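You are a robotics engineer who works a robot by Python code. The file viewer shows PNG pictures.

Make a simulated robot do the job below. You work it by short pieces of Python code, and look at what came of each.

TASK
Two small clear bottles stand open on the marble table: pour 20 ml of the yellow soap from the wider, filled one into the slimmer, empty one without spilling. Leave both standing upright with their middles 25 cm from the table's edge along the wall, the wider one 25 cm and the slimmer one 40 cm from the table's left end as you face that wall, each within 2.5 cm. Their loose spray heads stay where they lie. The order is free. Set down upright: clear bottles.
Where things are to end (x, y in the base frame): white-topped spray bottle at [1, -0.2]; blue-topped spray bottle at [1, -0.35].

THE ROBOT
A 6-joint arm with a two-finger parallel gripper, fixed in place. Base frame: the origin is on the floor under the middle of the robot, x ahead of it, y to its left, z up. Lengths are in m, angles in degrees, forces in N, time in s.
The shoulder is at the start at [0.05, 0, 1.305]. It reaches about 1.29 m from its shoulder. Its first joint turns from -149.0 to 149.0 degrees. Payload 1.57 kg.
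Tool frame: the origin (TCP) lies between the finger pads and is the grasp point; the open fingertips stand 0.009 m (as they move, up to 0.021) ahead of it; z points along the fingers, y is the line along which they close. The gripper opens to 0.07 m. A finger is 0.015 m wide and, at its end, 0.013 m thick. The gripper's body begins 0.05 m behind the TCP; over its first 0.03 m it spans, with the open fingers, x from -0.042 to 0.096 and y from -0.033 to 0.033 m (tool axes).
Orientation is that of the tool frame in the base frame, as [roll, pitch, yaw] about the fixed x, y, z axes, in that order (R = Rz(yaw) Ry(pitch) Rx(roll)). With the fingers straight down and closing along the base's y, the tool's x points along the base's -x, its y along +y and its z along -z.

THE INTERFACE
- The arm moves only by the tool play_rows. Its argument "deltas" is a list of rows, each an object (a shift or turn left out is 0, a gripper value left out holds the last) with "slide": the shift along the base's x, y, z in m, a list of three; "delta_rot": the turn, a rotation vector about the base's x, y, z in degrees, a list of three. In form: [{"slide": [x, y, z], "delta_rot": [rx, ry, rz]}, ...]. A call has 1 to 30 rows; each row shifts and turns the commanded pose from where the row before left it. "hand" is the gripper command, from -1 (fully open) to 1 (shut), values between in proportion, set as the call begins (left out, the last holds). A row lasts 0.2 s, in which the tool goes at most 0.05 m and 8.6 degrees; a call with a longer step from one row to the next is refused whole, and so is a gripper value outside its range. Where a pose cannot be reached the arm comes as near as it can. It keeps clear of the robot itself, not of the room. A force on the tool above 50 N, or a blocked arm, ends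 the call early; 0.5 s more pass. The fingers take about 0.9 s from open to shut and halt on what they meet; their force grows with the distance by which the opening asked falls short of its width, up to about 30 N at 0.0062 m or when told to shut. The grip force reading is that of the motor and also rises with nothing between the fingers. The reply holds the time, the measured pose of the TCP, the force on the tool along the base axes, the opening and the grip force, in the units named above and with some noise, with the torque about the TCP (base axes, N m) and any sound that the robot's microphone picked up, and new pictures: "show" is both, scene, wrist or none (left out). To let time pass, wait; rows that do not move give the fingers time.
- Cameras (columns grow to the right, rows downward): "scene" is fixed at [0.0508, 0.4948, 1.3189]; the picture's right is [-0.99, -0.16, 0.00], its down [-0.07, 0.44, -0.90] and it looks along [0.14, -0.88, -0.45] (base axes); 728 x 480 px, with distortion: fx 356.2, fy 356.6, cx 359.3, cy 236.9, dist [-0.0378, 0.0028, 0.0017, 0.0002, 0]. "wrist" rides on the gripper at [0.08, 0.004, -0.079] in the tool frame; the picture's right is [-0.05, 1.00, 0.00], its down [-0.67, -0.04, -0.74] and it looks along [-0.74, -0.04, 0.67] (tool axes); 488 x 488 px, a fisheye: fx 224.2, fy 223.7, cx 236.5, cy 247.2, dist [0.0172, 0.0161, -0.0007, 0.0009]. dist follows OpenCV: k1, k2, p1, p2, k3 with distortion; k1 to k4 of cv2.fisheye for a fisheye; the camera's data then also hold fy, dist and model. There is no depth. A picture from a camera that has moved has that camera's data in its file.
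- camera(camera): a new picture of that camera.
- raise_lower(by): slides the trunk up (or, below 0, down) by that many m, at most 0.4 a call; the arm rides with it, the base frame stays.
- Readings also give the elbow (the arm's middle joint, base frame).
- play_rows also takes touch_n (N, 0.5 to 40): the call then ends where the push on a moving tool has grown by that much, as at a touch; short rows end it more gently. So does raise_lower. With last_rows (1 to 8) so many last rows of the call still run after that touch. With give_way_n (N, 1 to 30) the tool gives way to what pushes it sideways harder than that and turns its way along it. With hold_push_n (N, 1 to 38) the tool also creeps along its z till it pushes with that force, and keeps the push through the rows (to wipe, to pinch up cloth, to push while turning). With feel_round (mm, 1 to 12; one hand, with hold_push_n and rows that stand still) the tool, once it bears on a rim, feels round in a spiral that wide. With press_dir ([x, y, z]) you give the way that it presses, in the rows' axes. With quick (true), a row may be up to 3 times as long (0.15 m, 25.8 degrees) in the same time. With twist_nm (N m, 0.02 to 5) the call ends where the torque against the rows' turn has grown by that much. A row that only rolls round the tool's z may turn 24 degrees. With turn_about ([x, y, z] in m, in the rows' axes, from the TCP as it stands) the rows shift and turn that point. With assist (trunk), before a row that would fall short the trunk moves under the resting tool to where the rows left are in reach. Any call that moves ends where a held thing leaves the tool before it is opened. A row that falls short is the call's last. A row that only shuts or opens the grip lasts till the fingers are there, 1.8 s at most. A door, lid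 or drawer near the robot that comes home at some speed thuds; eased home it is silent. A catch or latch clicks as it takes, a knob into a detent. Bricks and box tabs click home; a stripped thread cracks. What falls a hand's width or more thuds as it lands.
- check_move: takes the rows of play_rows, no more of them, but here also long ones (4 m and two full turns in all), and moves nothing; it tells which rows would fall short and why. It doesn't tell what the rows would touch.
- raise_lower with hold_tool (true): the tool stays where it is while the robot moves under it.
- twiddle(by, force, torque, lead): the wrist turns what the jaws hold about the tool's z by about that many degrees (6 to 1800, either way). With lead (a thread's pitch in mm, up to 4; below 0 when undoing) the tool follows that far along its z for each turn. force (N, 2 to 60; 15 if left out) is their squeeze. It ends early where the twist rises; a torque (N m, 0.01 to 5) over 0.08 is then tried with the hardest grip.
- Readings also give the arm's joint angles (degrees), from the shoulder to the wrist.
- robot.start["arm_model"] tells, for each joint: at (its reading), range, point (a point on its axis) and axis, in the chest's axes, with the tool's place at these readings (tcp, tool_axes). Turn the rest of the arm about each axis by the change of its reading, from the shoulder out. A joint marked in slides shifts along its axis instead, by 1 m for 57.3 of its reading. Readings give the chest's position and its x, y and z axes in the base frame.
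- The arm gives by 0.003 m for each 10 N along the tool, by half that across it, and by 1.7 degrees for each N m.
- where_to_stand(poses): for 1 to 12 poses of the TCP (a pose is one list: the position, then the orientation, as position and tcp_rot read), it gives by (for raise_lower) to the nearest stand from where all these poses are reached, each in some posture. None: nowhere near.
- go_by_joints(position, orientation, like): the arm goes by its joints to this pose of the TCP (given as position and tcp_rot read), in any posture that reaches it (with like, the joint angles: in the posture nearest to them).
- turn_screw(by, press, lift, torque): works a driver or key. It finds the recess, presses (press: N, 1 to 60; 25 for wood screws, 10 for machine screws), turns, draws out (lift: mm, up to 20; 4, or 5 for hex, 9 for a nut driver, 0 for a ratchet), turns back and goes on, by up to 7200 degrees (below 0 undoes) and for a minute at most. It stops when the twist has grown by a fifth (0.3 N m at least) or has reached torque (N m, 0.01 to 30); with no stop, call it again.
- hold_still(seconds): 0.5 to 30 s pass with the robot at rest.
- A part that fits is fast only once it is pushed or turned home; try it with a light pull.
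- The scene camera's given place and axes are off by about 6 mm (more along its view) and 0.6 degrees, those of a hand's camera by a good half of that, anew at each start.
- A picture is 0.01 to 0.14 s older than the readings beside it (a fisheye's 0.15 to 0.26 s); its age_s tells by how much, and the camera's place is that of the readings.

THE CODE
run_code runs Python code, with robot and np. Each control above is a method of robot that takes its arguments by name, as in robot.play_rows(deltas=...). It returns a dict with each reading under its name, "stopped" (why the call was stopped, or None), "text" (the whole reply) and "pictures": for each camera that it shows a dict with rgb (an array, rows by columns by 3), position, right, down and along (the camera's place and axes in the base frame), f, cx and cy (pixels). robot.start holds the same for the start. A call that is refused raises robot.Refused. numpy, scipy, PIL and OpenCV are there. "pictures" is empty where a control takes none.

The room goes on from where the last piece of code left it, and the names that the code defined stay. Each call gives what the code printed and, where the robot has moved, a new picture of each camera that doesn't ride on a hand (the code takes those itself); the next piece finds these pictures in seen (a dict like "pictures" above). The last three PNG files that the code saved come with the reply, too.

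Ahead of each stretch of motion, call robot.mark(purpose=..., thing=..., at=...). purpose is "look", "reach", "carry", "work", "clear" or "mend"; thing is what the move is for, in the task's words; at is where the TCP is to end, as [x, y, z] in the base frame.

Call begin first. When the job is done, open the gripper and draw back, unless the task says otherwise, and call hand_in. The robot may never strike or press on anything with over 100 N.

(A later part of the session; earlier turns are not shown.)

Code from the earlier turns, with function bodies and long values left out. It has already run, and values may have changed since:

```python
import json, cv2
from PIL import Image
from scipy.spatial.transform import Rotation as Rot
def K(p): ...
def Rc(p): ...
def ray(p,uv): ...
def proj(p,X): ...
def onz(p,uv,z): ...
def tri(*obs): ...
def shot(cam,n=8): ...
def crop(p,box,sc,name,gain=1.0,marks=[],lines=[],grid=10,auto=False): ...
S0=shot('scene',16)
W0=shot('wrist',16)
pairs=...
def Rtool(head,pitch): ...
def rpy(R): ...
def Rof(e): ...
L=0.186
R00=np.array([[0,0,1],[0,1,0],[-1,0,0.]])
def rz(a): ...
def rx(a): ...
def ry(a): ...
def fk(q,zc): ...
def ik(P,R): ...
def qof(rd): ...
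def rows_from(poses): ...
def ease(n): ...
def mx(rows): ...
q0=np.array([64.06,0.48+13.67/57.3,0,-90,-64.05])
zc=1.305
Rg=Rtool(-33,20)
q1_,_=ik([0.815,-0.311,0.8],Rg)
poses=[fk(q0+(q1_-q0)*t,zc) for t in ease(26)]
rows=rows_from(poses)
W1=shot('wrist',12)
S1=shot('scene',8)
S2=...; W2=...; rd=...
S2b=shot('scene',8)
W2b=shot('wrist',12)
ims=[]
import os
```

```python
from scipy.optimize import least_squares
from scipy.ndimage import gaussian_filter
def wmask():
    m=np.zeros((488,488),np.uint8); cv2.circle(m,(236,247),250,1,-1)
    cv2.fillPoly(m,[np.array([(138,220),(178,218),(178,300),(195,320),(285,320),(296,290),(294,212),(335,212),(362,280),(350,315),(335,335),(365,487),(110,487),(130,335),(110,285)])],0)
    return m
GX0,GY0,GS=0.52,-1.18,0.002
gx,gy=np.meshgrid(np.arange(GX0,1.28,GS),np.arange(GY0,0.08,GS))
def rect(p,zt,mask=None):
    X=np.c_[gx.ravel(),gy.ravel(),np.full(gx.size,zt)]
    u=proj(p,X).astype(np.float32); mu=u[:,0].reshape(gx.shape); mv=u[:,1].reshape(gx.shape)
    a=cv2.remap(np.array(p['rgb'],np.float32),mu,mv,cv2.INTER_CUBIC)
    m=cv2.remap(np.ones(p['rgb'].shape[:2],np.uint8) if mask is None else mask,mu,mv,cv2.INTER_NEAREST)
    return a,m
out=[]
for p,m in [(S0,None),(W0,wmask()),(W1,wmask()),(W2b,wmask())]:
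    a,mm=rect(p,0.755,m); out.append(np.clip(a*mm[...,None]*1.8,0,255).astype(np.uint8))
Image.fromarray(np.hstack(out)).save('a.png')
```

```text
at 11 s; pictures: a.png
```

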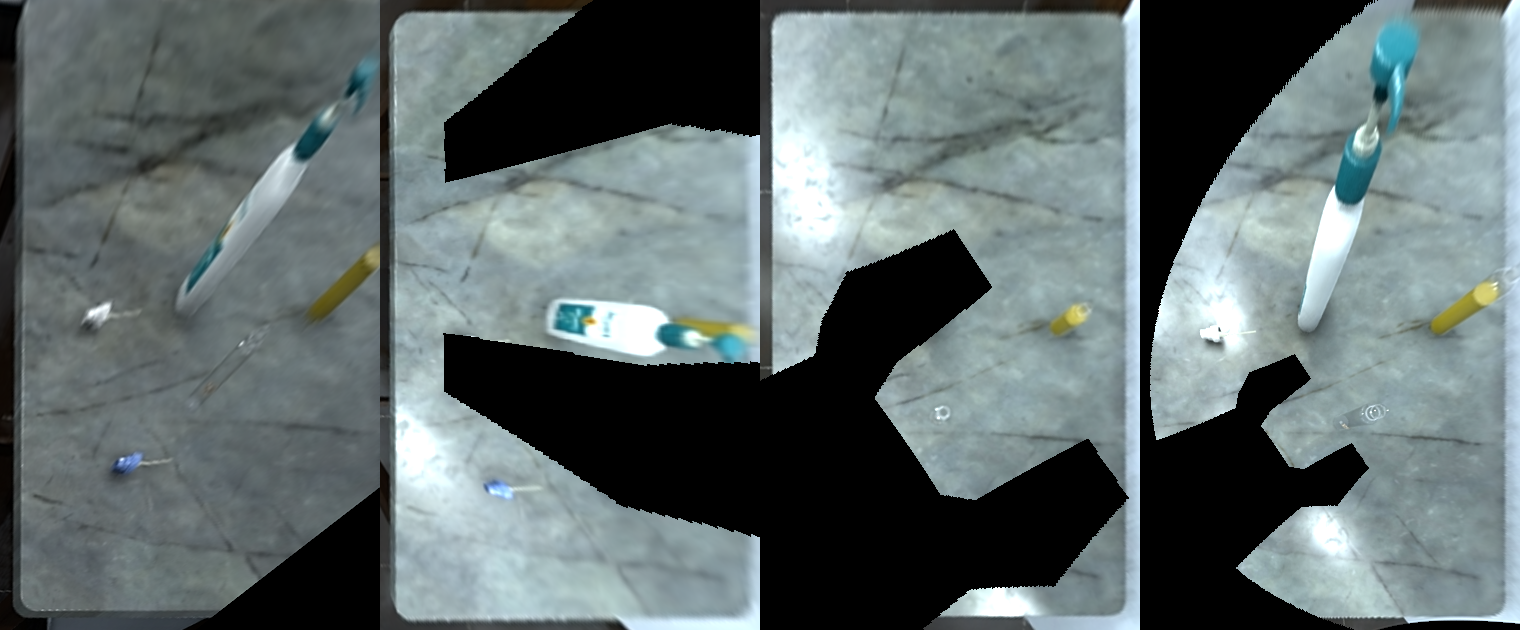

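```python
def adj(p,d):
    # d: 3 shift (camera axes), 3 rotation (camera axes, rad)
    q=dict(p); R=Rc(p); U,_,V=np.linalg.svd(R); R=U@V
    q['position']=np.array(p['position'])+R@d[:3]
    R2=R@Rot.from_rotvec(d[3:]).as_matrix(); q['right'],q['down'],q['along']=R2.T
    return q
def hp(a,m):
    g=np.log(a.mean(2).clip(5)); m=m.astype(float)
    f=lambda s:gaussian_filter(g*m,s)/(gaussian_filter(m,s)+1e-6)
    return ((f(1.2)-f(7))*m).astype(np.float32)
tabm=((gx>0.565)&(gx<1.235)&(gy>-1.1)&(gy<0.035))
def objmask(p,m):
    m=np.ones(p['rgb'].shape[:2],np.uint8) if m is None else m.copy()
    for (x,y,r,h) in OBJ:
        t=np.linspace(0,6.28,16); pts=np.vstack([np.c_[x+r*np.cos(t),y+r*np.sin(t),np.full(16,z)] for z in np.linspace(0.755,0.755+h,4)])
        if ((pts-p['position'])@p['along']).min()<0.01: continue
        cv2.fillConvexPoly(m,cv2.convexHull(proj(p,pts).astype(np.int32)),0)
    m[p['rgb'].mean(2)>190]=0
    return m
OBJ=[(0.862,-0.555,0.05,0.19),(1.12,-0.53,0.035,0.1),(0.875,-0.36,0.03,0.09),(0.925,-0.33,0.028,0.09),(0.68,-0.51,0.035,0.03),(0.73,-0.51,0.035,0.03),(0.75,-0.21,0.035,0.03),(0.8,-0.21,0.035,0.03)]
def match(pa,ma,pb,mb,zt,rad=10,hw=16,thr=0.65):
    a,m1=rect(pa,zt,objmask(pa,ma)); b,m2=rect(pb,zt,objmask(pb,mb)); m1=m1*tabm; m2=m2*tabm
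    A=hp(a,m1);B=hp(b,m2); out=[]
    for i in range(hw+rad,A.shape[0]-hw-rad,12):
        for j in range(hw+rad,A.shape[1]-hw-rad,12):
            if m1[i-hw:i+hw+1,j-hw:j+hw+1].mean()<0.97 or m2[i-hw:i+hw+1,j-hw:j+hw+1].mean()<0.9: continue
            c=cv2.matchTemplate(B[i-hw-rad:i+hw+rad+1,j-hw-rad:j+hw+rad+1],A[i-hw:i+hw+1,j-hw:j+hw+1],cv2.TM_CCOEFF_NORMED)
            k,l=np.unravel_index(c.argmax(),c.shape)
            if c[k,l]<thr or k in(0,2*rad) or l in (0,2*rad): continue
            dk=0.5*(c[k-1,l]-c[k+1,l])/(c[k-1,l]-2*c[k,l]+c[k+1,l]); dl=0.5*(c[k,l-1]-c[k,l+1])/(c[k,l-1]-2*c[k,l]+c[k,l+1])
            Xa=[gx[i,j],gy[i,j],zt]; Xb=[gx[i,j]+GS*(l+dl-rad),gy[i,j]+GS*(k+dk-rad),zt]
            out.append(np.r_[proj(pa,Xa),proj(pb,Xb)])
    return np.array(out).reshape(-1,4)
views={'S':(S0,None),'W0':(W0,wmask()),'W1':(W1,wmask()),'W2':(W2b,wmask())}
def cams(x,names):
    c={'S':adj(views['S'][0],x[1:7])}
    for i,n in enumerate(names): c[n]=adj(adj(views[n][0],x[7:13]),x[13+6*i:19+6*i])
    return c
def BA(M,names,x0):
    sig=np.r_[[.005,.005,.008],[.007]*3,[.003]*3,[.005]*3,np.tile([.001]*3+[.002]*3,len(names))]
    def res(x):
        c=cams(x,names); r=[x[1:]/sig]
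        for (a,b),m in M.items():
            if len(m)<2: continue
            Xa=onz(c[a],m[:,:2],x[0]);Xb=onz(c[b],m[:,2:],x[0])
            ea=proj(c[a],Xb)-m[:,:2]; eb=proj(c[b],Xa)-m[:,2:]
            na=np.linalg.norm(ea,axis=1)+1e-9; nb=np.linalg.norm(eb,axis=1)+1e-9
            e=ea*(nb/np.hypot(na,nb))[:,None]/0.25
            n=np.linalg.norm(e,axis=1)+1e-9; e=e*(np.sqrt(np.log1p(n**2))/n)[:,None]
            r.append(e.ravel())
        return np.concatenate(r)
    o=least_squares(res,x0,x_scale=0.003); return o
names=['W0','W1','W2']; x=np.zeros(13+18); x[0]=0.755
import itertools
for it,rad in enumerate([22,8,4]):
    c=cams(x,names); M={(a,b):match(c[a],views[a][1],c[b],views[b][1],x[0],rad) for a,b in itertools.combinations(['S']+names,2)}
    o=BA(M,names,x); x=o.x; print({k:len(v) for k,v in M.items()},o.cost,x[0])
print(x[1:].reshape(-1,6).round(4)); print(np.sqrt(np.diag(np.linalg.inv(o.jac.T@o.jac)))[:13].round(4))
xcal=x; C=cams(x,names); zt=x[0]
print('slim base',onz(C['W2'],(212.7,212.5),zt+0.002),onz(C['S'],(123.6,257),zt+0.002))
print('slim top',tri((C['W2'],(199.7,171.5)),(C['S'],(117.3,233.8))))
print('yellow top',tri((C['W2'],(244.2,76.6)),(C['S'],(114.3,214.8)),(C['W0'],(274.5,313))))
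for k,(a,b) in pairs.items(): 
    X,e=tri((C['S'],a),(C['W0'],b)); print(k,X.round(4),e)
```

```text
{('S', 'W0'): 282, ('S', 'W1'): 288, ('S', 'W2'): 259, ('W0', 'W1'): 181, ('W0', 'W2'): 205, ('W1', 'W2'): 207} 273.1714058033107 0.7604674642312692
{('S', 'W0'): 283, ('S', 'W1'): 301, ('S', 'W2'): 254, ('W0', 'W1'): 182, ('W0', 'W2'): 203, ('W1', 'W2'): 205} 223.66639385242775 0.7604706014407758
{('S', 'W0'): 292, ('S', 'W1'): 307, ('S', 'W2'): 253, ('W0', 'W1'): 183, ('W0', 'W2'): 200, ('W1', 'W2'): 195} 209.06426042808283 0.7604650746396316
[[ 0.0018  0.0024 -0.0009 -0.0044  0.005  -0.0009]
 [ 0.0013 -0.0029 -0.0006 -0.0002 -0.0015  0.0005]
 [ 0.     -0.0002  0.0006 -0.0038  0.0003 -0.0016]
 [ 0.0009  0.0011 -0.0011  0.0017  0.0001  0.0011]
 [-0.0007 -0.0012  0.0004  0.0021 -0.0007  0.0005]]
[0.0025 0.0024 0.0019 0.0032 0.0002 0.0016 0.0008 0.0011 0.001  0.0026
 0.0012 0.0011 0.0018]
slim base [ 0.92123854 -0.33769553  0.76246507] [ 0.9320898  -0.33623821  0.76246507]
slim top (array([ 0.92286685, -0.3351011 ,  0.84446613]), [array([-2.1 , -1.32]), array([0.9 , 0.25])])
yellow top (array([ 1.12127948, -0.53195676,  0.81148381]), [array([ 0.67, -0.67]), array([-0.38,  0.1 ]), array([ 0.1, -0.3])])
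blue tube tip [ 0.8169 -0.2246  0.7741] [array([0.09, 0.08]), array([0.01, 0.1 ])]
blue tube root [ 0.7609 -0.2211  0.7724] [array([-0.11, -0.09]), array([-0.01, -0.12])]
white tip [ 0.7553 -0.5052  0.7746] [array([0.05, 0.04]), array([0.01, 0.07])]
white root [ 0.6984 -0.5026  0.7734] [array([-0.19, -0.16]), array([-0.03, -0.3 ])]
pump top [ 0.8581 -0.5485  0.9261] [array([0.25, 0.38]), array([0.02, 0.52])]
spout [ 0.8643 -0.5151  0.9199] [array([0.16, 0.24]), array([0.01, 0.32])]
logo [ 0.8369 -0.554   0.8234] [array([0.15, 0.17]), array([0.02, 0.26])]
yellow top [ 1.1204 -0.5325  0.8124] [array([-0.13, -0.18]), array([-0.  , -0.18])]
vein [ 0.6749 -0.617   0.7646] [array([0.42, 0.32]), array([0.09, 0.72])]
at 11 s; pictures: none, as the robot has not moved
```

```python
def circ(c,r,ax=(0,0,1),n=48):
    ax=np.array(ax,float); u=np.cross(ax,[1,0.3,0.1]);u/=np.linalg.norm(u);v=np.cross(ax,u);t=np.linspace(0,2*np.pi,n+1)
    return np.array(c)+r*(np.outer(np.cos(t),u)+np.outer(np.sin(t),v))
def rings(p,xy,prof,z0): return [proj(p,circ([xy[0],xy[1],z0+h],r)) for r,h in prof]
sl=[(0.0155,0),(0.0155,0.062),(0.009,0.073),(0.009,0.081)]
crop(C['W2'],(175,150,245,230),12,'a.png',auto=True,grid=5,lines=rings(C['W2'],(0.9215,-0.3377),sl,zt))
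Sc=adj(S2b,xcal[1:7])
wd=[(0.0175,0.002),(0.0175,0.052),(0.019,0.065),(0.008,0.073),(0.008,0.085)]
crop(Sc,(95,195,150,265),14,'b.png',auto=True,grid=5,lines=rings(Sc,(0.9215,-0.3377),sl,zt)+rings(Sc,(1.1205,-0.5325),wd,zt))
crop(C['W2'],(220,50,275,112),14,'c.png',auto=True,grid=5,lines=rings(C['W2'],(1.1205,-0.5325),wd,zt))
```

```text
at 11 s; pictures: a.png, b.png, c.png
```

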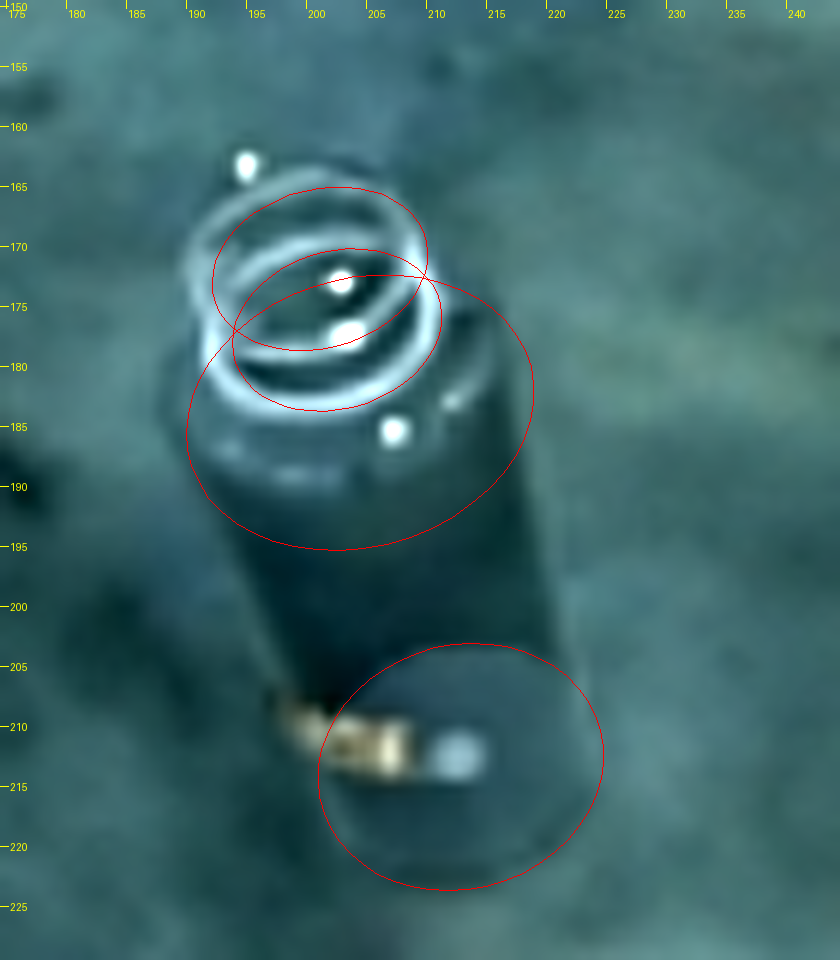

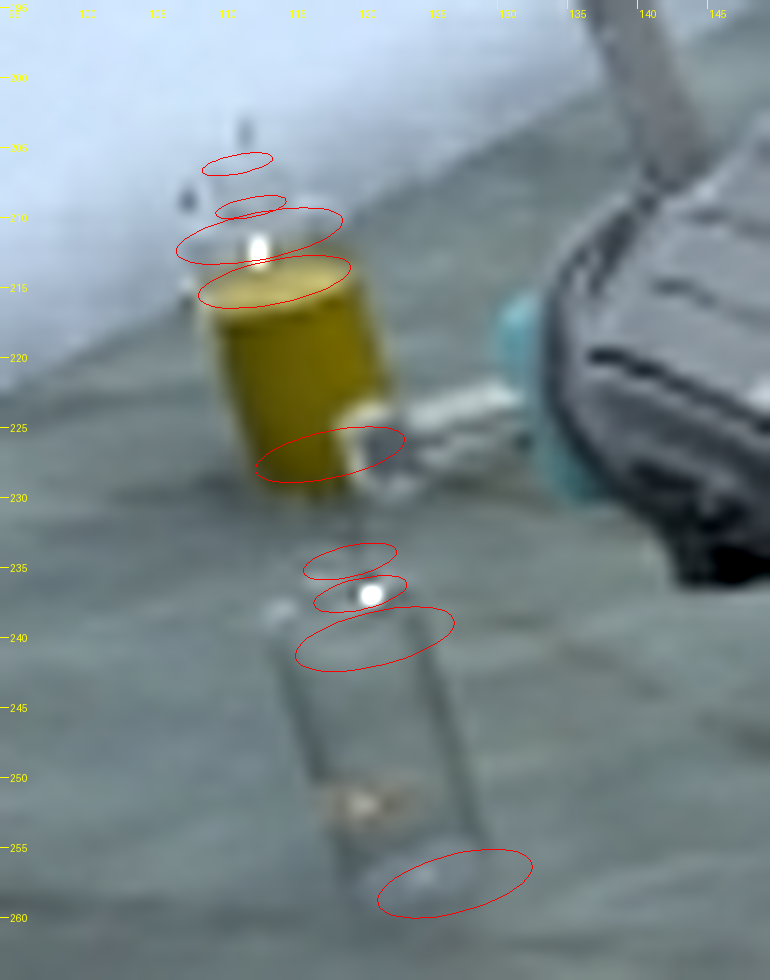

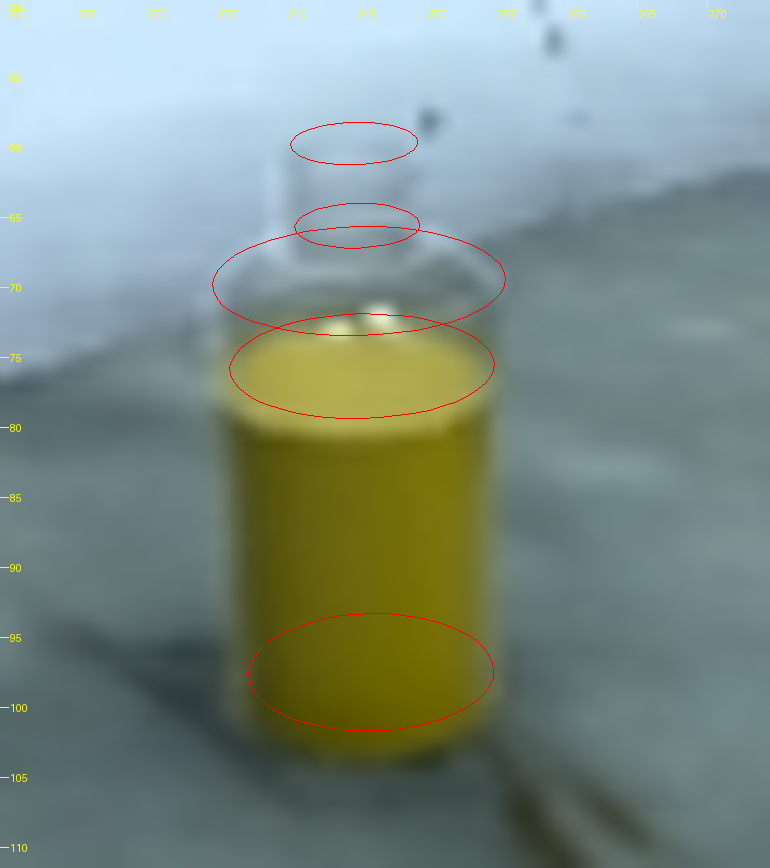

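```python
S2c=shot('scene',8); W2c=shot('wrist',8)
W2cc=dict(C['W2']); W2cc['rgb']=W2c['rgb']
out=[]
for p,m in [(C['S'],None),(adj(S2c,xcal[1:7]),None),(C['W1'],wmask()),(W2cc,wmask())]:
    a,mm=rect(p,zt,m); a=a[290:490,150:340]; a=(a-np.median(a))*3+120
    a=cv2.resize(np.clip(a,0,255).astype(np.uint8),None,fx=3,fy=3,interpolation=cv2.INTER_CUBIC); a[::75,::3]=255;a[::3,::75]=255; out.append(a)
Image.fromarray(np.vstack([np.hstack(out[:2]),np.hstack(out[2:])])).save('a.png')
for (a,b),m in M.items():
    d=onz(C[a],m[:,:2],zt)-onz(C[b],m[:,2:],zt); print(a,b,np.median(d,0).round(4),np.median(abs(d),0).round(4))
```

```text
S W0 [-0.  0.  0.] [0.0003 0.0003 0.    ]
S W1 [0.     0.0001 0.    ] [0.0005 0.0006 0.    ]
S W2 [-0. -0.  0.] [0.0003 0.0003 0.    ]
W0 W1 [-0.     -0.0001  0.    ] [0.0003 0.0002 0.    ]
W0 W2 [-0.  0.  0.] [0.0003 0.0003 0.    ]
W1 W2 [-0. -0.  0.] [0.0002 0.0001 0.    ]
at 11 s; pictures: a.png
```

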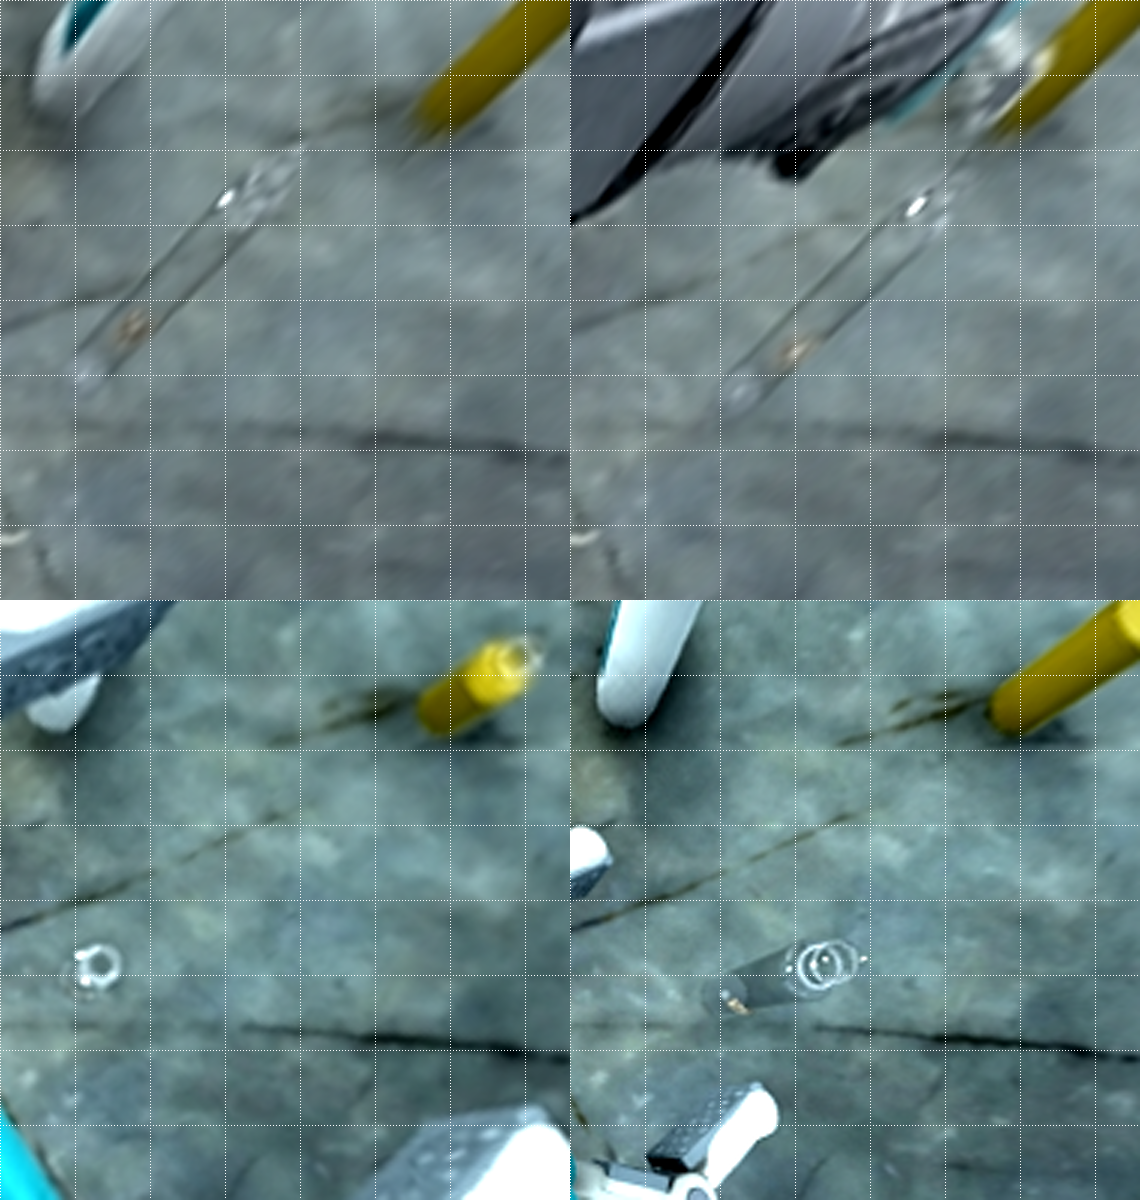

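```python
out=[]
for p,m in [(C['S'],None),(adj(S2c,xcal[1:7]),None),(C['W1'],wmask()),(W2cc,wmask())]:
    a,mm=rect(p,zt,m); g=np.log(a.mean(2).clip(5)); a=gaussian_filter(g,1.5)-gaussian_filter(g,10)
    a=a[350:480,140:270]; a=a*1800+128
    a=cv2.resize(np.clip(a,0,255).astype(np.uint8),None,fx=4,fy=4,interpolation=cv2.INTER_CUBIC); a[::100,::3]=255;a[::3,::100]=255; out.append(a)
Image.fromarray(np.vstack([np.hstack(out[:2]),np.hstack(out[2:])])).save('a.png')
for key in [('S','W2'),('S','W1')]:
    m=M[key]; Xa=onz(C['S'],m[:,:2],zt); d=Xa-onz(C[key[1]],m[:,2:],zt)
    i=np.argsort(np.hypot(Xa[:,0]-0.92,Xa[:,1]+0.33))[:8]; print(np.c_[Xa[i,:2],d[i,:2]*1000].round(3))
```

```text
[[ 1.016 -0.276 -0.456  0.461]
 [ 1.016 -0.252 -0.216 -0.075]
 [ 0.992 -0.228 -0.459 -0.657]
 [ 1.04  -0.276 -0.202  0.661]
 [ 1.016 -0.228 -0.068 -0.087]
 [ 1.04  -0.252 -0.008  0.088]
 [ 0.992 -0.204 -0.084 -0.186]
 [ 0.872 -0.468  2.819  3.069]]
[[ 0.968 -0.276  0.252 -0.858]
 [ 0.92  -0.252  0.218 -0.616]
 [ 0.944 -0.252  0.111 -0.572]
 [ 0.992 -0.276 -0.042 -0.017]
 [ 0.968 -0.252  0.058 -0.6  ]
 [ 1.016 -0.3   -0.281 -0.223]
 [ 0.92  -0.228 -0.097 -0.387]
 [ 0.944 -0.228  0.306 -0.113]]
at 11 s; pictures: a.png
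```

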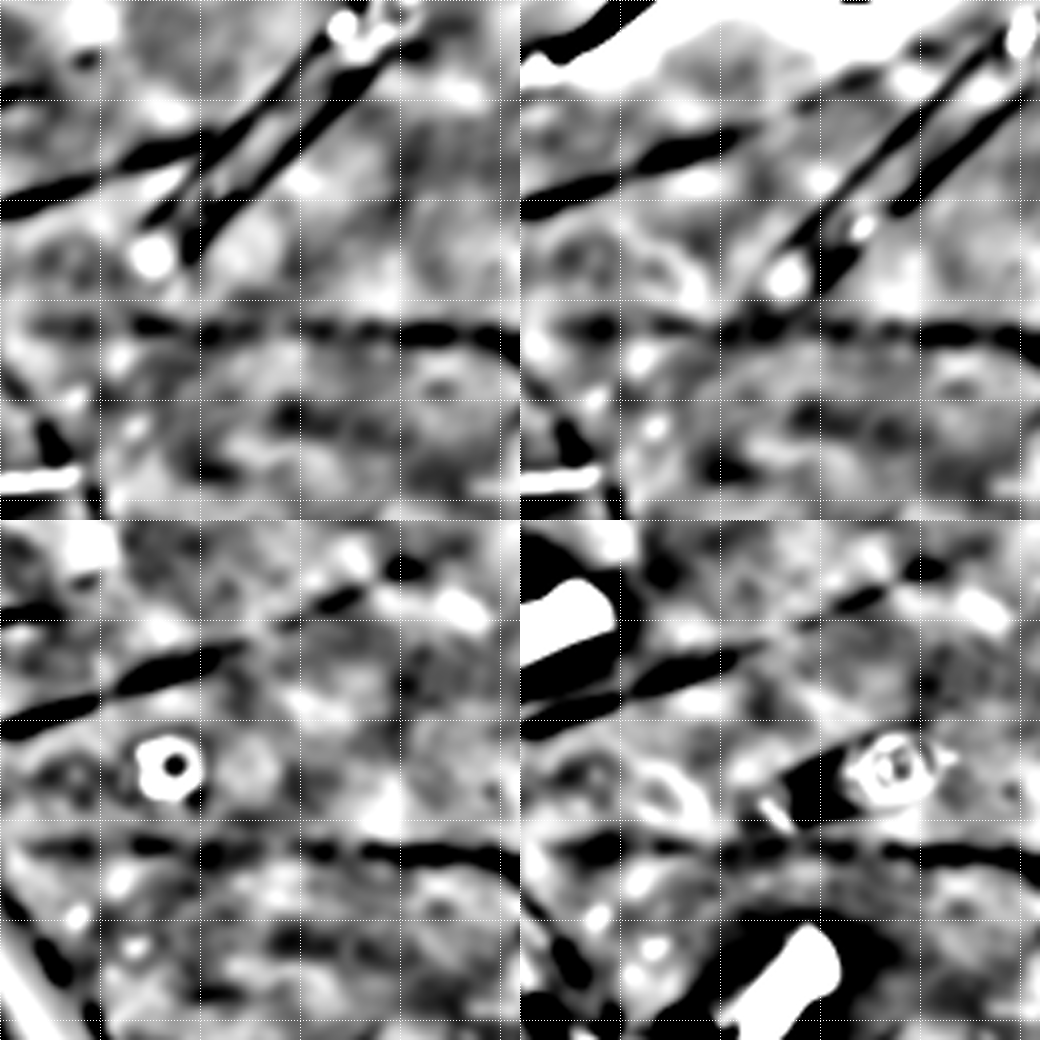

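```python
rd=robot.hold_still(seconds=1.0); print(rd['text'])
S3=shot('scene',12); W3=shot('wrist',12)
print({k:W3[k].round(4) for k in ['position','right','down','along']})
views['W2']=(W3,wmask())
for it,rad in enumerate([6,4]):
    c=cams(x,names); M={(a,b):match(c[a],views[a][1],c[b],views[b][1],x[0],rad) for a,b in itertools.combinations(['S']+names,2)}
    o=BA(M,names,x); x=o.x; print(o.cost,x[0])
print(x[1:].reshape(-1,6).round(4)); xcal=x; C=cams(x,names); zt=x[0]
crop(C['W2'],(165,145,235,225),12,'a.png',auto=True,grid=5,lines=rings(C['W2'],(0.9285,-0.336),sl,zt))
Sc=adj(S3,xcal[1:7])
crop(Sc,(95,195,150,265),14,'b.png',auto=True,grid=5,lines=rings(Sc,(0.9285,-0.336),sl,zt))
```

```text
t: 11.7
position: [0.8162, -0.3116, 0.9029]
tcp_rot: [-179.9, -70.1, -33.2]
wrist_force: [0.1, 0.1, 0.0]
mean force: [-0.01, 0.08, -0.19]
moment: [0.02, -0.01, -0.01]
gripper_width: 0.0696
finger_force: 0.0
joint angles: [19.1, 0.0, 5.4, 4.7, -33.8, -24.2, -143.7]
elbow: [0.5758, -0.1814, 0.9646]
trunk travel left (down, up): [-0.46, 0.51]
chest position: [0.0008, 0.0, 0.9646]
chest axes: [[1.0, -0.0001, -0.0001], [0.0001, 1.0, 0.0], [0.0001, 0.0, 1.0]]
{'position': array([ 0.7722, -0.2882,  1.0048]), 'right': array([-0.5602, -0.8269, -0.0501]), 'down': array([-0.7577,  0.5359, -0.3726]), 'along': array([ 0.3349, -0.1708, -0.9266])}
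218.00587655023463 0.7605081445507283
207.4146790694542 0.7604686200544529
[[ 0.0018  0.0024 -0.0009 -0.0044  0.005  -0.0009]
 [ 0.0013 -0.0029 -0.0006 -0.0004 -0.0015  0.0005]
 [ 0.     -0.0002  0.0006 -0.0037  0.0003 -0.0016]
 [ 0.0009  0.0011 -0.0011  0.0018  0.0001  0.0011]
 [-0.0007 -0.0012  0.0004  0.0018 -0.0007  0.0005]]
at 12 s; pictures: scene, a.png, b.png
```

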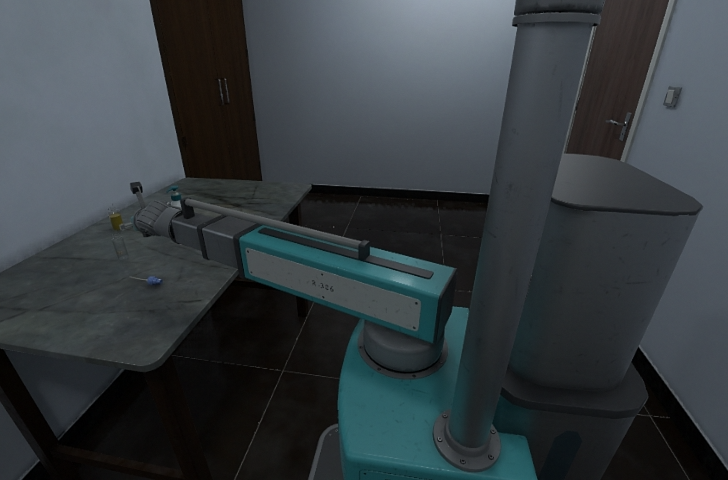

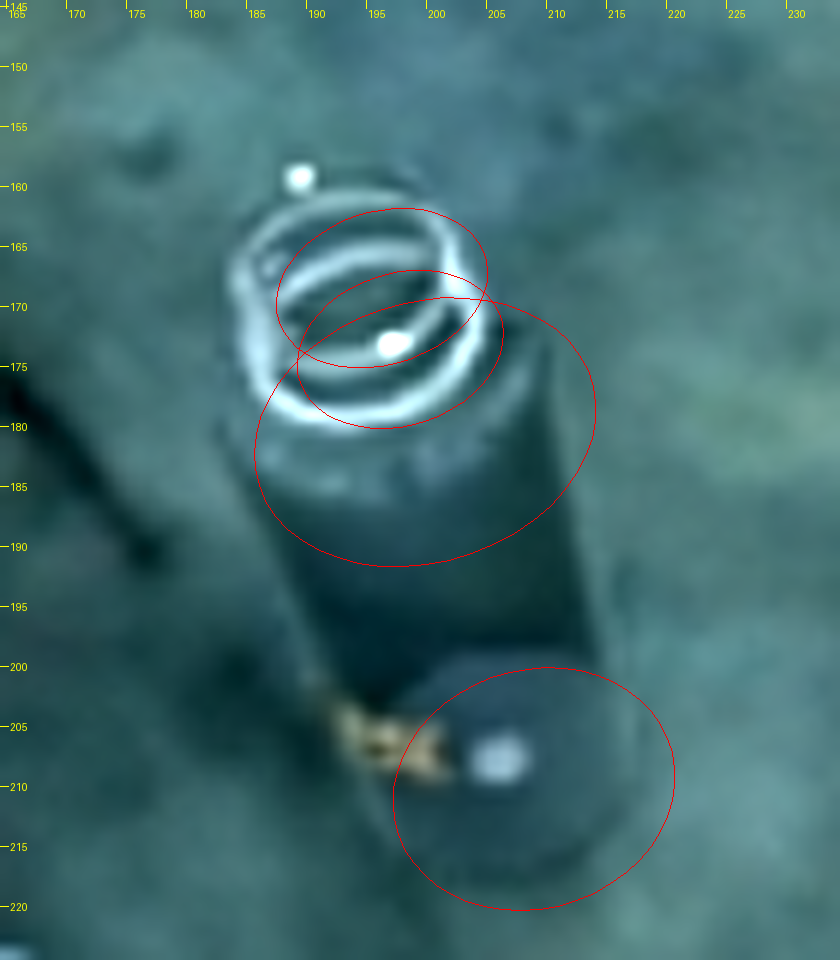

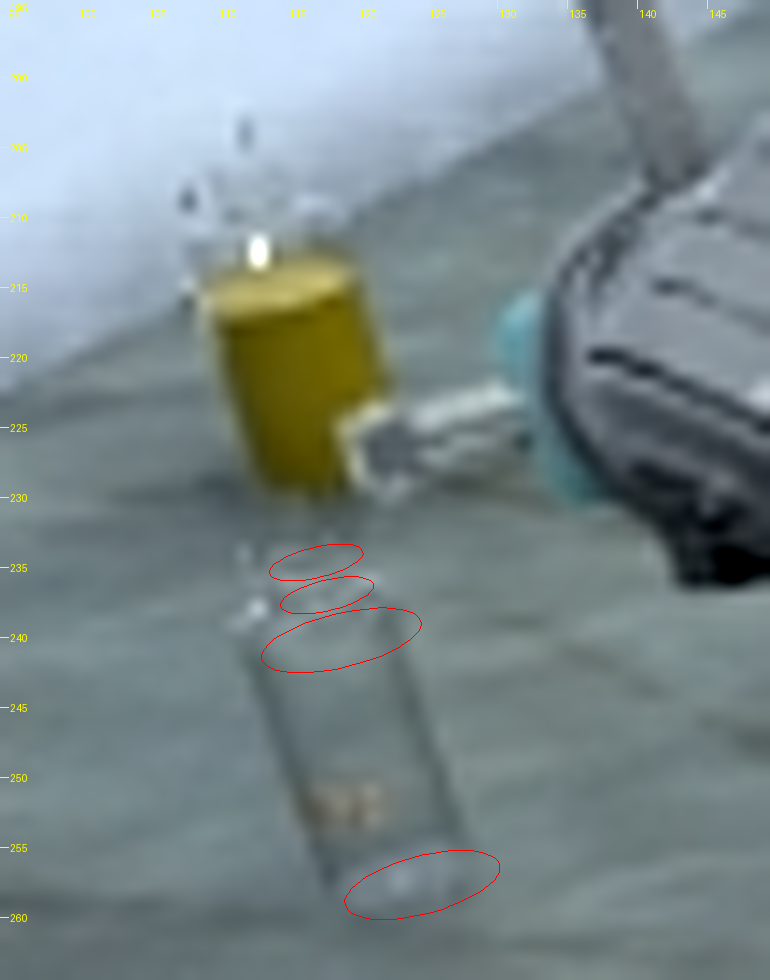

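```python
print(tri((C['W2'],(206.1,207.7)),(Sc,(122.3,257.3))), tri((C['W2'],(193.2,167.7)),(Sc,(115.6,234))))
robot.mark(purpose='reach',thing='slimmer, empty clear bottle',at=[0.932,-0.334,0.804])
rd=robot.raise_lower(by=-0.0985); print(rd['text']); rd4=rd
S4=shot('scene',12); W4=shot('wrist',12)
views['W4']=(W4,wmask()); names=['W0','W1','W2','W4']; x=np.r_[x,np.zeros(6)]
OBJ[3]=(0.932,-0.334,0.025,0.09)
def runBA(rads=(6,4)):
    global x,M,o,C,zt,xcal
    for rad in rads:
        c=cams(x,names); M={(a,b):match(c[a],views[a][1],c[b],views[b][1],x[0],rad) for a,b in itertools.combinations(['S']+names,2)}
        o=BA(M,names,x); x=o.x
    print(o.cost,x[0]); print(x[1:].reshape(-1,6).round(4)); xcal=x; C=cams(x,names); zt=x[0]
runBA()
crop(C['W4'],(0,0,488,488),2,'a.png',gain=1.3,grid=50)
crop(C['W4'],(110,40,230,180),8,'b.png',auto=True,grid=5,lines=rings(C['W4'],(0.932,-0.334),sl,zt))
```

```text
(array([ 0.93360736, -0.33398899,  0.7623711 ]), [array([-0.69, -0.33]), array([0.37, 0.04])]) (array([ 0.92895482, -0.33283122,  0.84497421]), [array([-0.61, -0.42]), array([0.27, 0.09])])
t: 13.2
position: [0.8157, -0.3097, 0.8024]
tcp_rot: [-179.7, -70.3, -33.3]
wrist_force: [0.1, -0.1, -0.4]
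moment: [-0.03, -0.02, -0.01]
gripper_width: 0.0696
finger_force: 0.1
joint angles: [19.1, 0.0, 5.4, 4.7, -33.9, -24.1, -143.6]
elbow: [0.5745, -0.18, 0.8655]
trunk travel left (down, up): [-0.362, 0.608]
chest position: [0.0008, -0.0002, 0.8658]
chest axes: [[1.0, -0.0001, -0.0002], [0.0001, 1.0, 0.0], [0.0002, 0.0, 1.0]]
214.97732148249924 0.7602046932749891
[[ 0.002   0.0027 -0.0012 -0.0044  0.0049 -0.0009]
 [ 0.0013 -0.003  -0.0006 -0.0004 -0.0015  0.0004]
 [ 0.     -0.0002  0.0006 -0.0036  0.0003 -0.0016]
 [ 0.0008  0.001  -0.0011  0.0018  0.      0.0011]
 [-0.0009 -0.0012  0.0006  0.0019 -0.0007  0.0006]
 [ 0.0002 -0.     -0.0002 -0.0001  0.0002 -0.0001]]
at 13 s; pictures: scene, a.png, b.png
```

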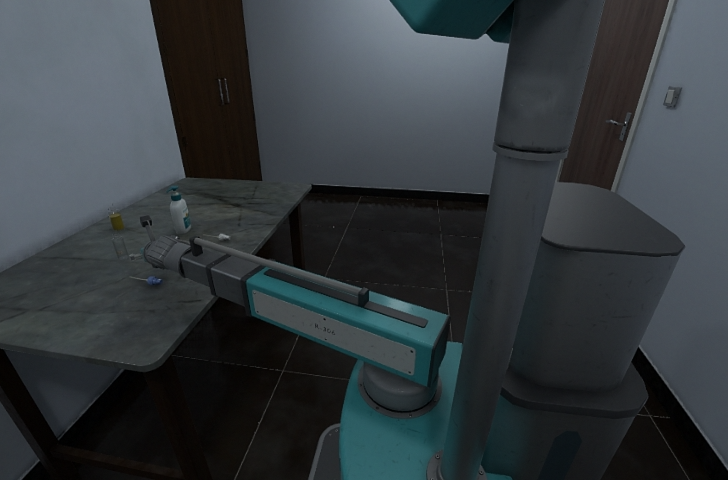

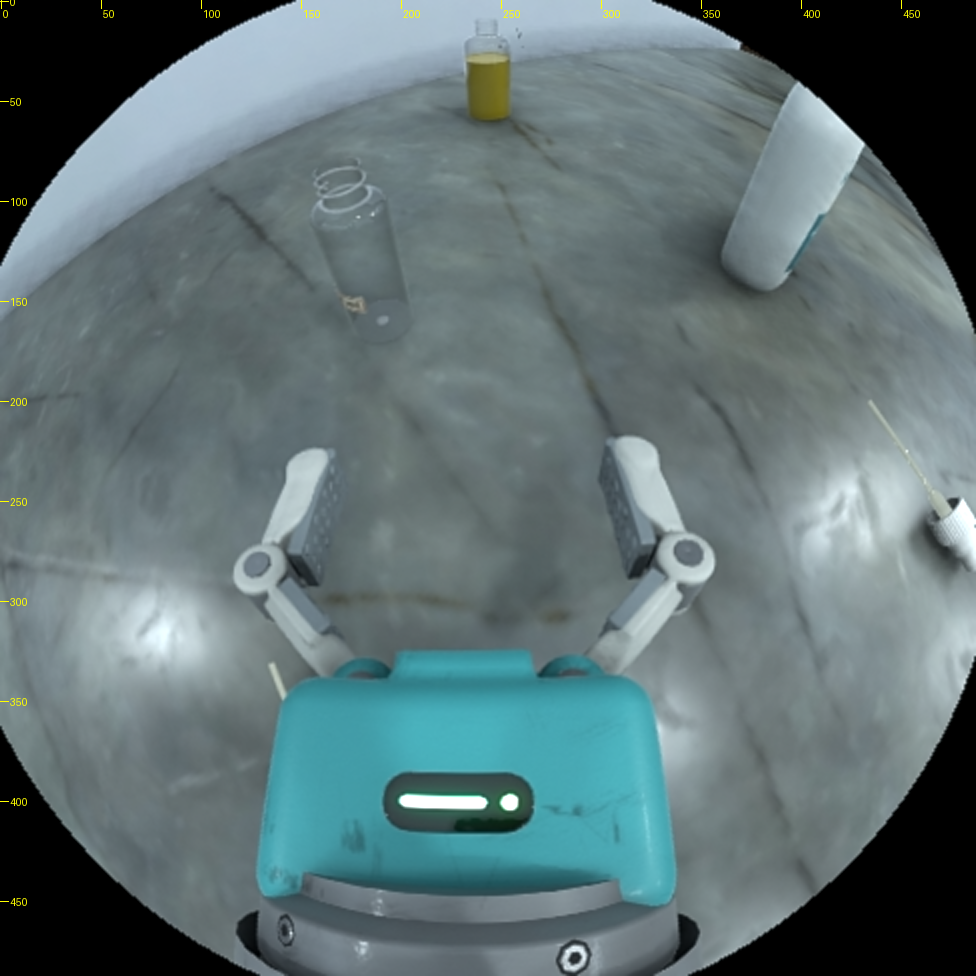

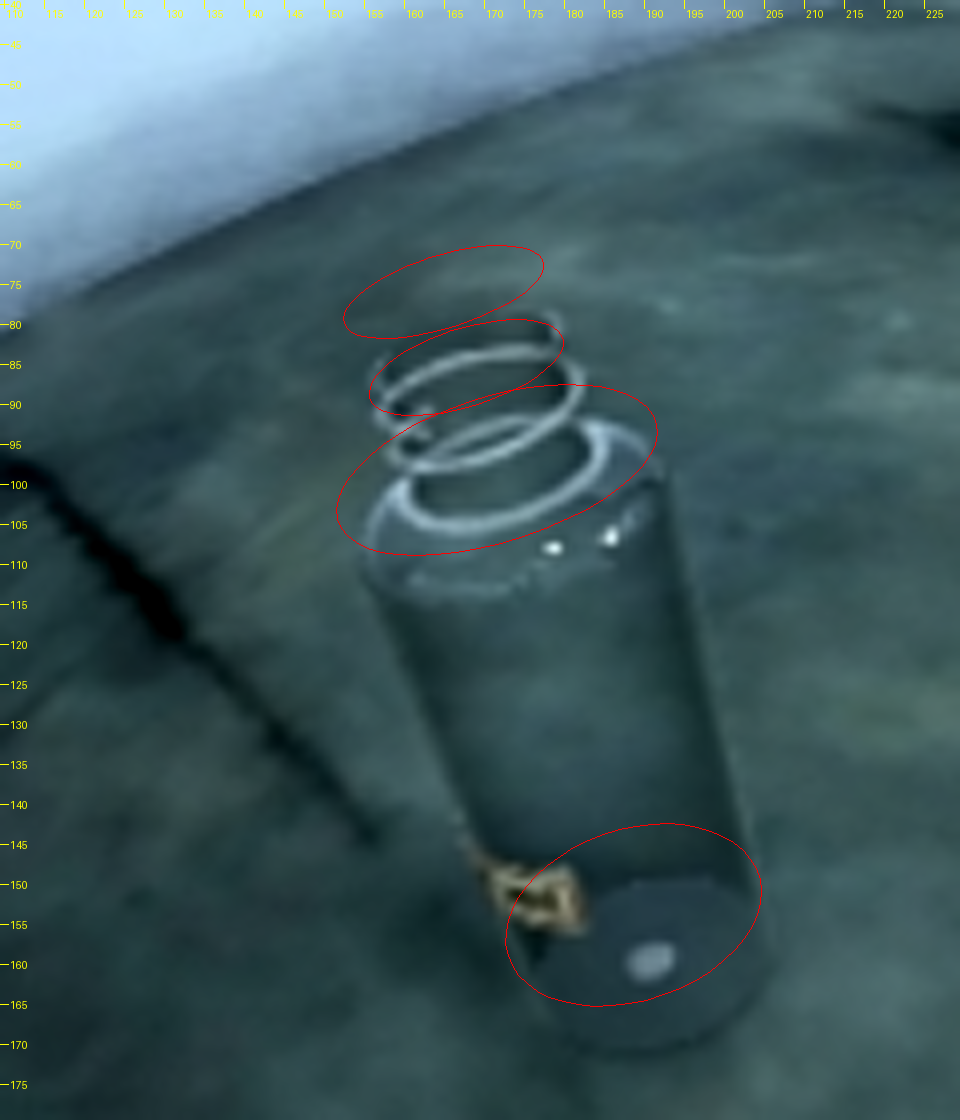

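```python
rd=robot.hold_still(seconds=0.5); print(rd['text']); rd4=rd
S4=shot('scene',12); W4=shot('wrist',12)
views['W4']=(W4,wmask()); runBA(); print({k:len(v) for k,v in M.items()})
print({k:W4[k].round(4) for k in ['position','right','down','along']})
crop(C['W4'],(220,0,270,70),14,'a.png',auto=True,grid=5)
crop(C['W4'],(130,55,220,180),9,'b.png',auto=True,grid=5,lines=rings(C['W4'],(0.932,-0.334),sl,zt))
```

```text
t: 13.7
position: [0.8168, -0.3096, 0.8035]
tcp_rot: [-179.8, -70.1, -33.4]
wrist_force: [-0.7, 0.3, 0.6]
mean force: [-0.06, 0.05, -0.14]
moment: [0.0, 0.04, 0.03]
gripper_width: 0.0696
finger_force: 0.1
joint angles: [19.1, 0.0, 5.4, 4.7, -33.8, -24.2, -143.7]
elbow: [0.5746, -0.1821, 0.8687]
trunk travel left (down, up): [-0.362, 0.608]
chest position: [-0.0008, -0.0004, 0.8682]
chest axes: [[1.0, -0.0001, -0.0001], [0.0001, 1.0, 0.0], [0.0001, 0.0, 1.0]]
271.6568794393249 0.7607973613122017
[[ 0.0022  0.0021 -0.0003 -0.0045  0.0048 -0.001 ]
 [ 0.0015 -0.003  -0.0006 -0.0002 -0.0013  0.0004]
 [ 0.     -0.0002  0.0006 -0.0039  0.0004 -0.0018]
 [ 0.001   0.0017 -0.0013  0.0015 -0.0002  0.0009]
 [-0.0007 -0.0006  0.      0.0016 -0.001   0.0003]
 [-0.0002 -0.0012  0.0007  0.0008  0.0006  0.0007]]
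{('S', 'W0'): 292, ('S', 'W1'): 308, ('S', 'W2'): 255, ('S', 'W4'): 130, ('W0', 'W1'): 183, ('W0', 'W2'): 198, ('W0', 'W4'): 76, ('W1', 'W2'): 195, ('W1', 'W4'): 89, ('W2', 'W4'): 148}
{'position': array([ 0.772 , -0.2873,  0.907 ]), 'right': array([-0.5595, -0.8272, -0.0512]), 'down': array([-0.7577,  0.5355, -0.3729]), 'along': array([ 0.3359, -0.1699, -0.9264])}
at 14 s; pictures: scene, a.png, b.png
```

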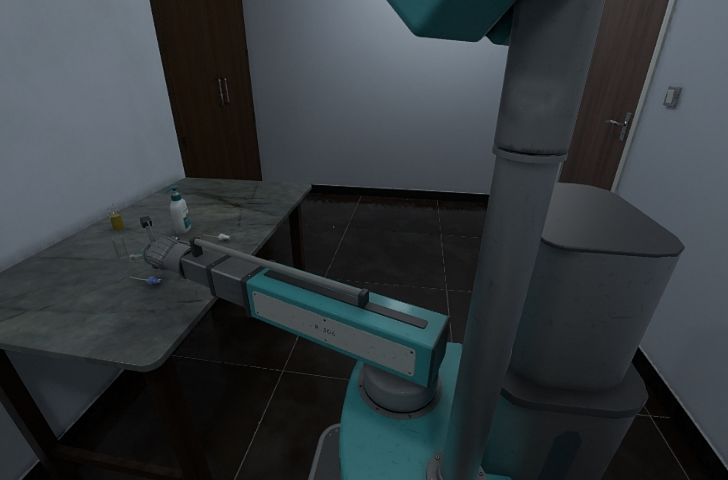

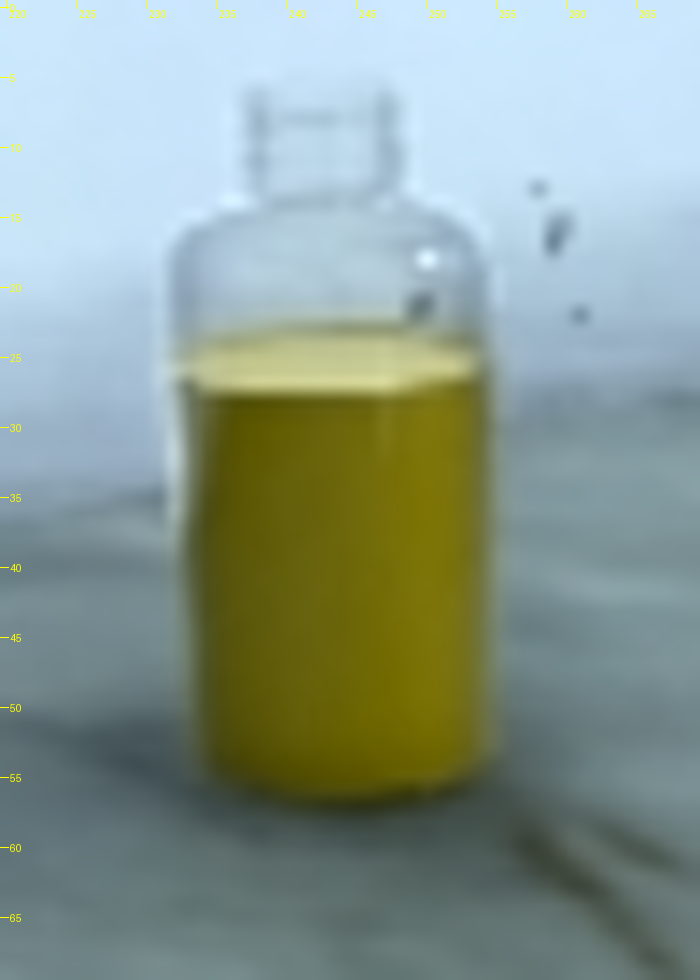

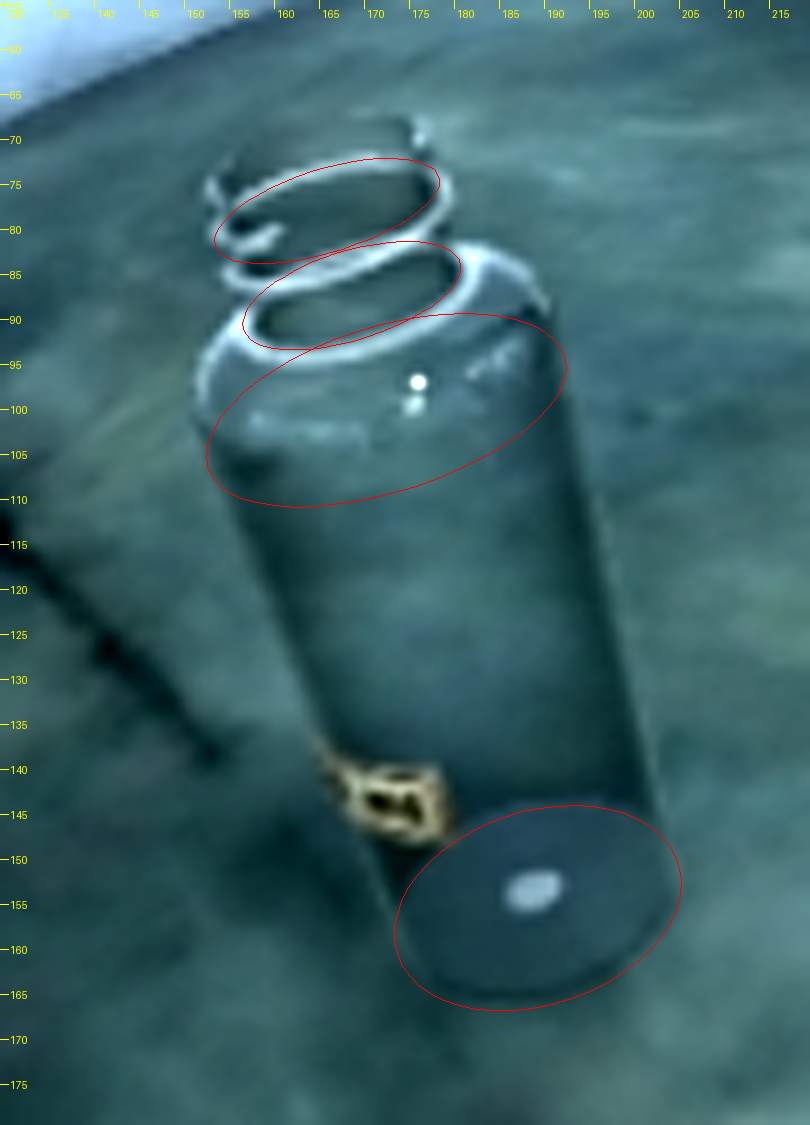

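```python
def bez(pts,t):
    pts=[np.array(p,float) for p in pts]
    while len(pts)>1: pts=[a+(b-a)*t for a,b in zip(pts[:-1],pts[1:])]
    return pts[0]
Z={'slide':[0,0,0],'delta_rot':[0,0,0]}
Pc=np.array([0.8160,-0.3105,0.803]); hd=np.array([np.cos(np.radians(-33)),np.sin(np.radians(-33)),0])
G=np.array([0.9315,-0.3335,0.803])-0.002*hd
rows=rows_from([(bez([Pc,G-0.075*hd,G],t),Rg) for t in ease(9)])+[Z]
print(robot.check_move(deltas=rows)['text'])
robot.mark(purpose='reach',thing='slimmer, empty clear bottle',at=G.tolist())
rd=robot.play_rows(deltas=rows); print(rd['text']); Pc=G.copy(); rd5=rd
W5=shot('wrist',12); print({k:W5[k].round(4) for k in ['position','right','down','along']})
views['W5']=(W5,wmask()); names.append('W5'); x=np.r_[x,np.zeros(6)]; runBA()
crop(C['W5'],(100,100,380,360),4,'a.png',gain=1.4,lines=rings(C['W5'],(0.9315,-0.3335),sl,zt),marks=[proj(C['W5'],rd['position'])],grid=20)
```

```text
every row is in reach
t: 15.9
position: [0.9288, -0.3303, 0.803]
tcp_rot: [-179.8, -69.9, -33.3]
wrist_force: [0.5, -0.3, 1.0]
moment: [-0.01, 0.01, 0.0]
gripper_width: 0.0696
finger_force: 0.0
joint angles: [17.8, 0.0, 8.6, 8.0, -35.7, -25.0, -141.5]
elbow: [0.6865, -0.2051, 0.8681]
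joints allow a turn about the tool's z of: [310.0, -30.0]
trunk travel left (down, up): [-0.362, 0.608]
chest position: [-0.0008, -0.0004, 0.8682]
chest axes: [[1.0, -0.0001, -0.0001], [0.0001, 1.0, 0.0], [0.0001, 0.0, 1.0]]
{'position': array([ 0.8865, -0.3086,  0.9071]), 'right': array([-0.5608, -0.8263, -0.0519]), 'down': array([-0.7578,  0.5376, -0.3699]), 'along': array([ 0.3335, -0.1681, -0.9277])}
347.78089562807924 0.761017114386133
[[ 0.0022  0.002  -0.     -0.0044  0.0046 -0.0011]
 [ 0.0016 -0.0029 -0.0005 -0.0001 -0.0012  0.0001]
 [ 0.     -0.0002  0.0006 -0.0041  0.0003 -0.0015]
 [ 0.0008  0.0017 -0.0013  0.0015 -0.0003  0.001 ]
 [-0.0008 -0.0008 -0.0002  0.0015 -0.0011  0.0005]
 [-0.0003 -0.0014  0.0004  0.0007  0.0004  0.0008]
 [ 0.0004  0.0005  0.0005  0.0004  0.0005 -0.0008]]
at 16 s; pictures: scene, a.png
```

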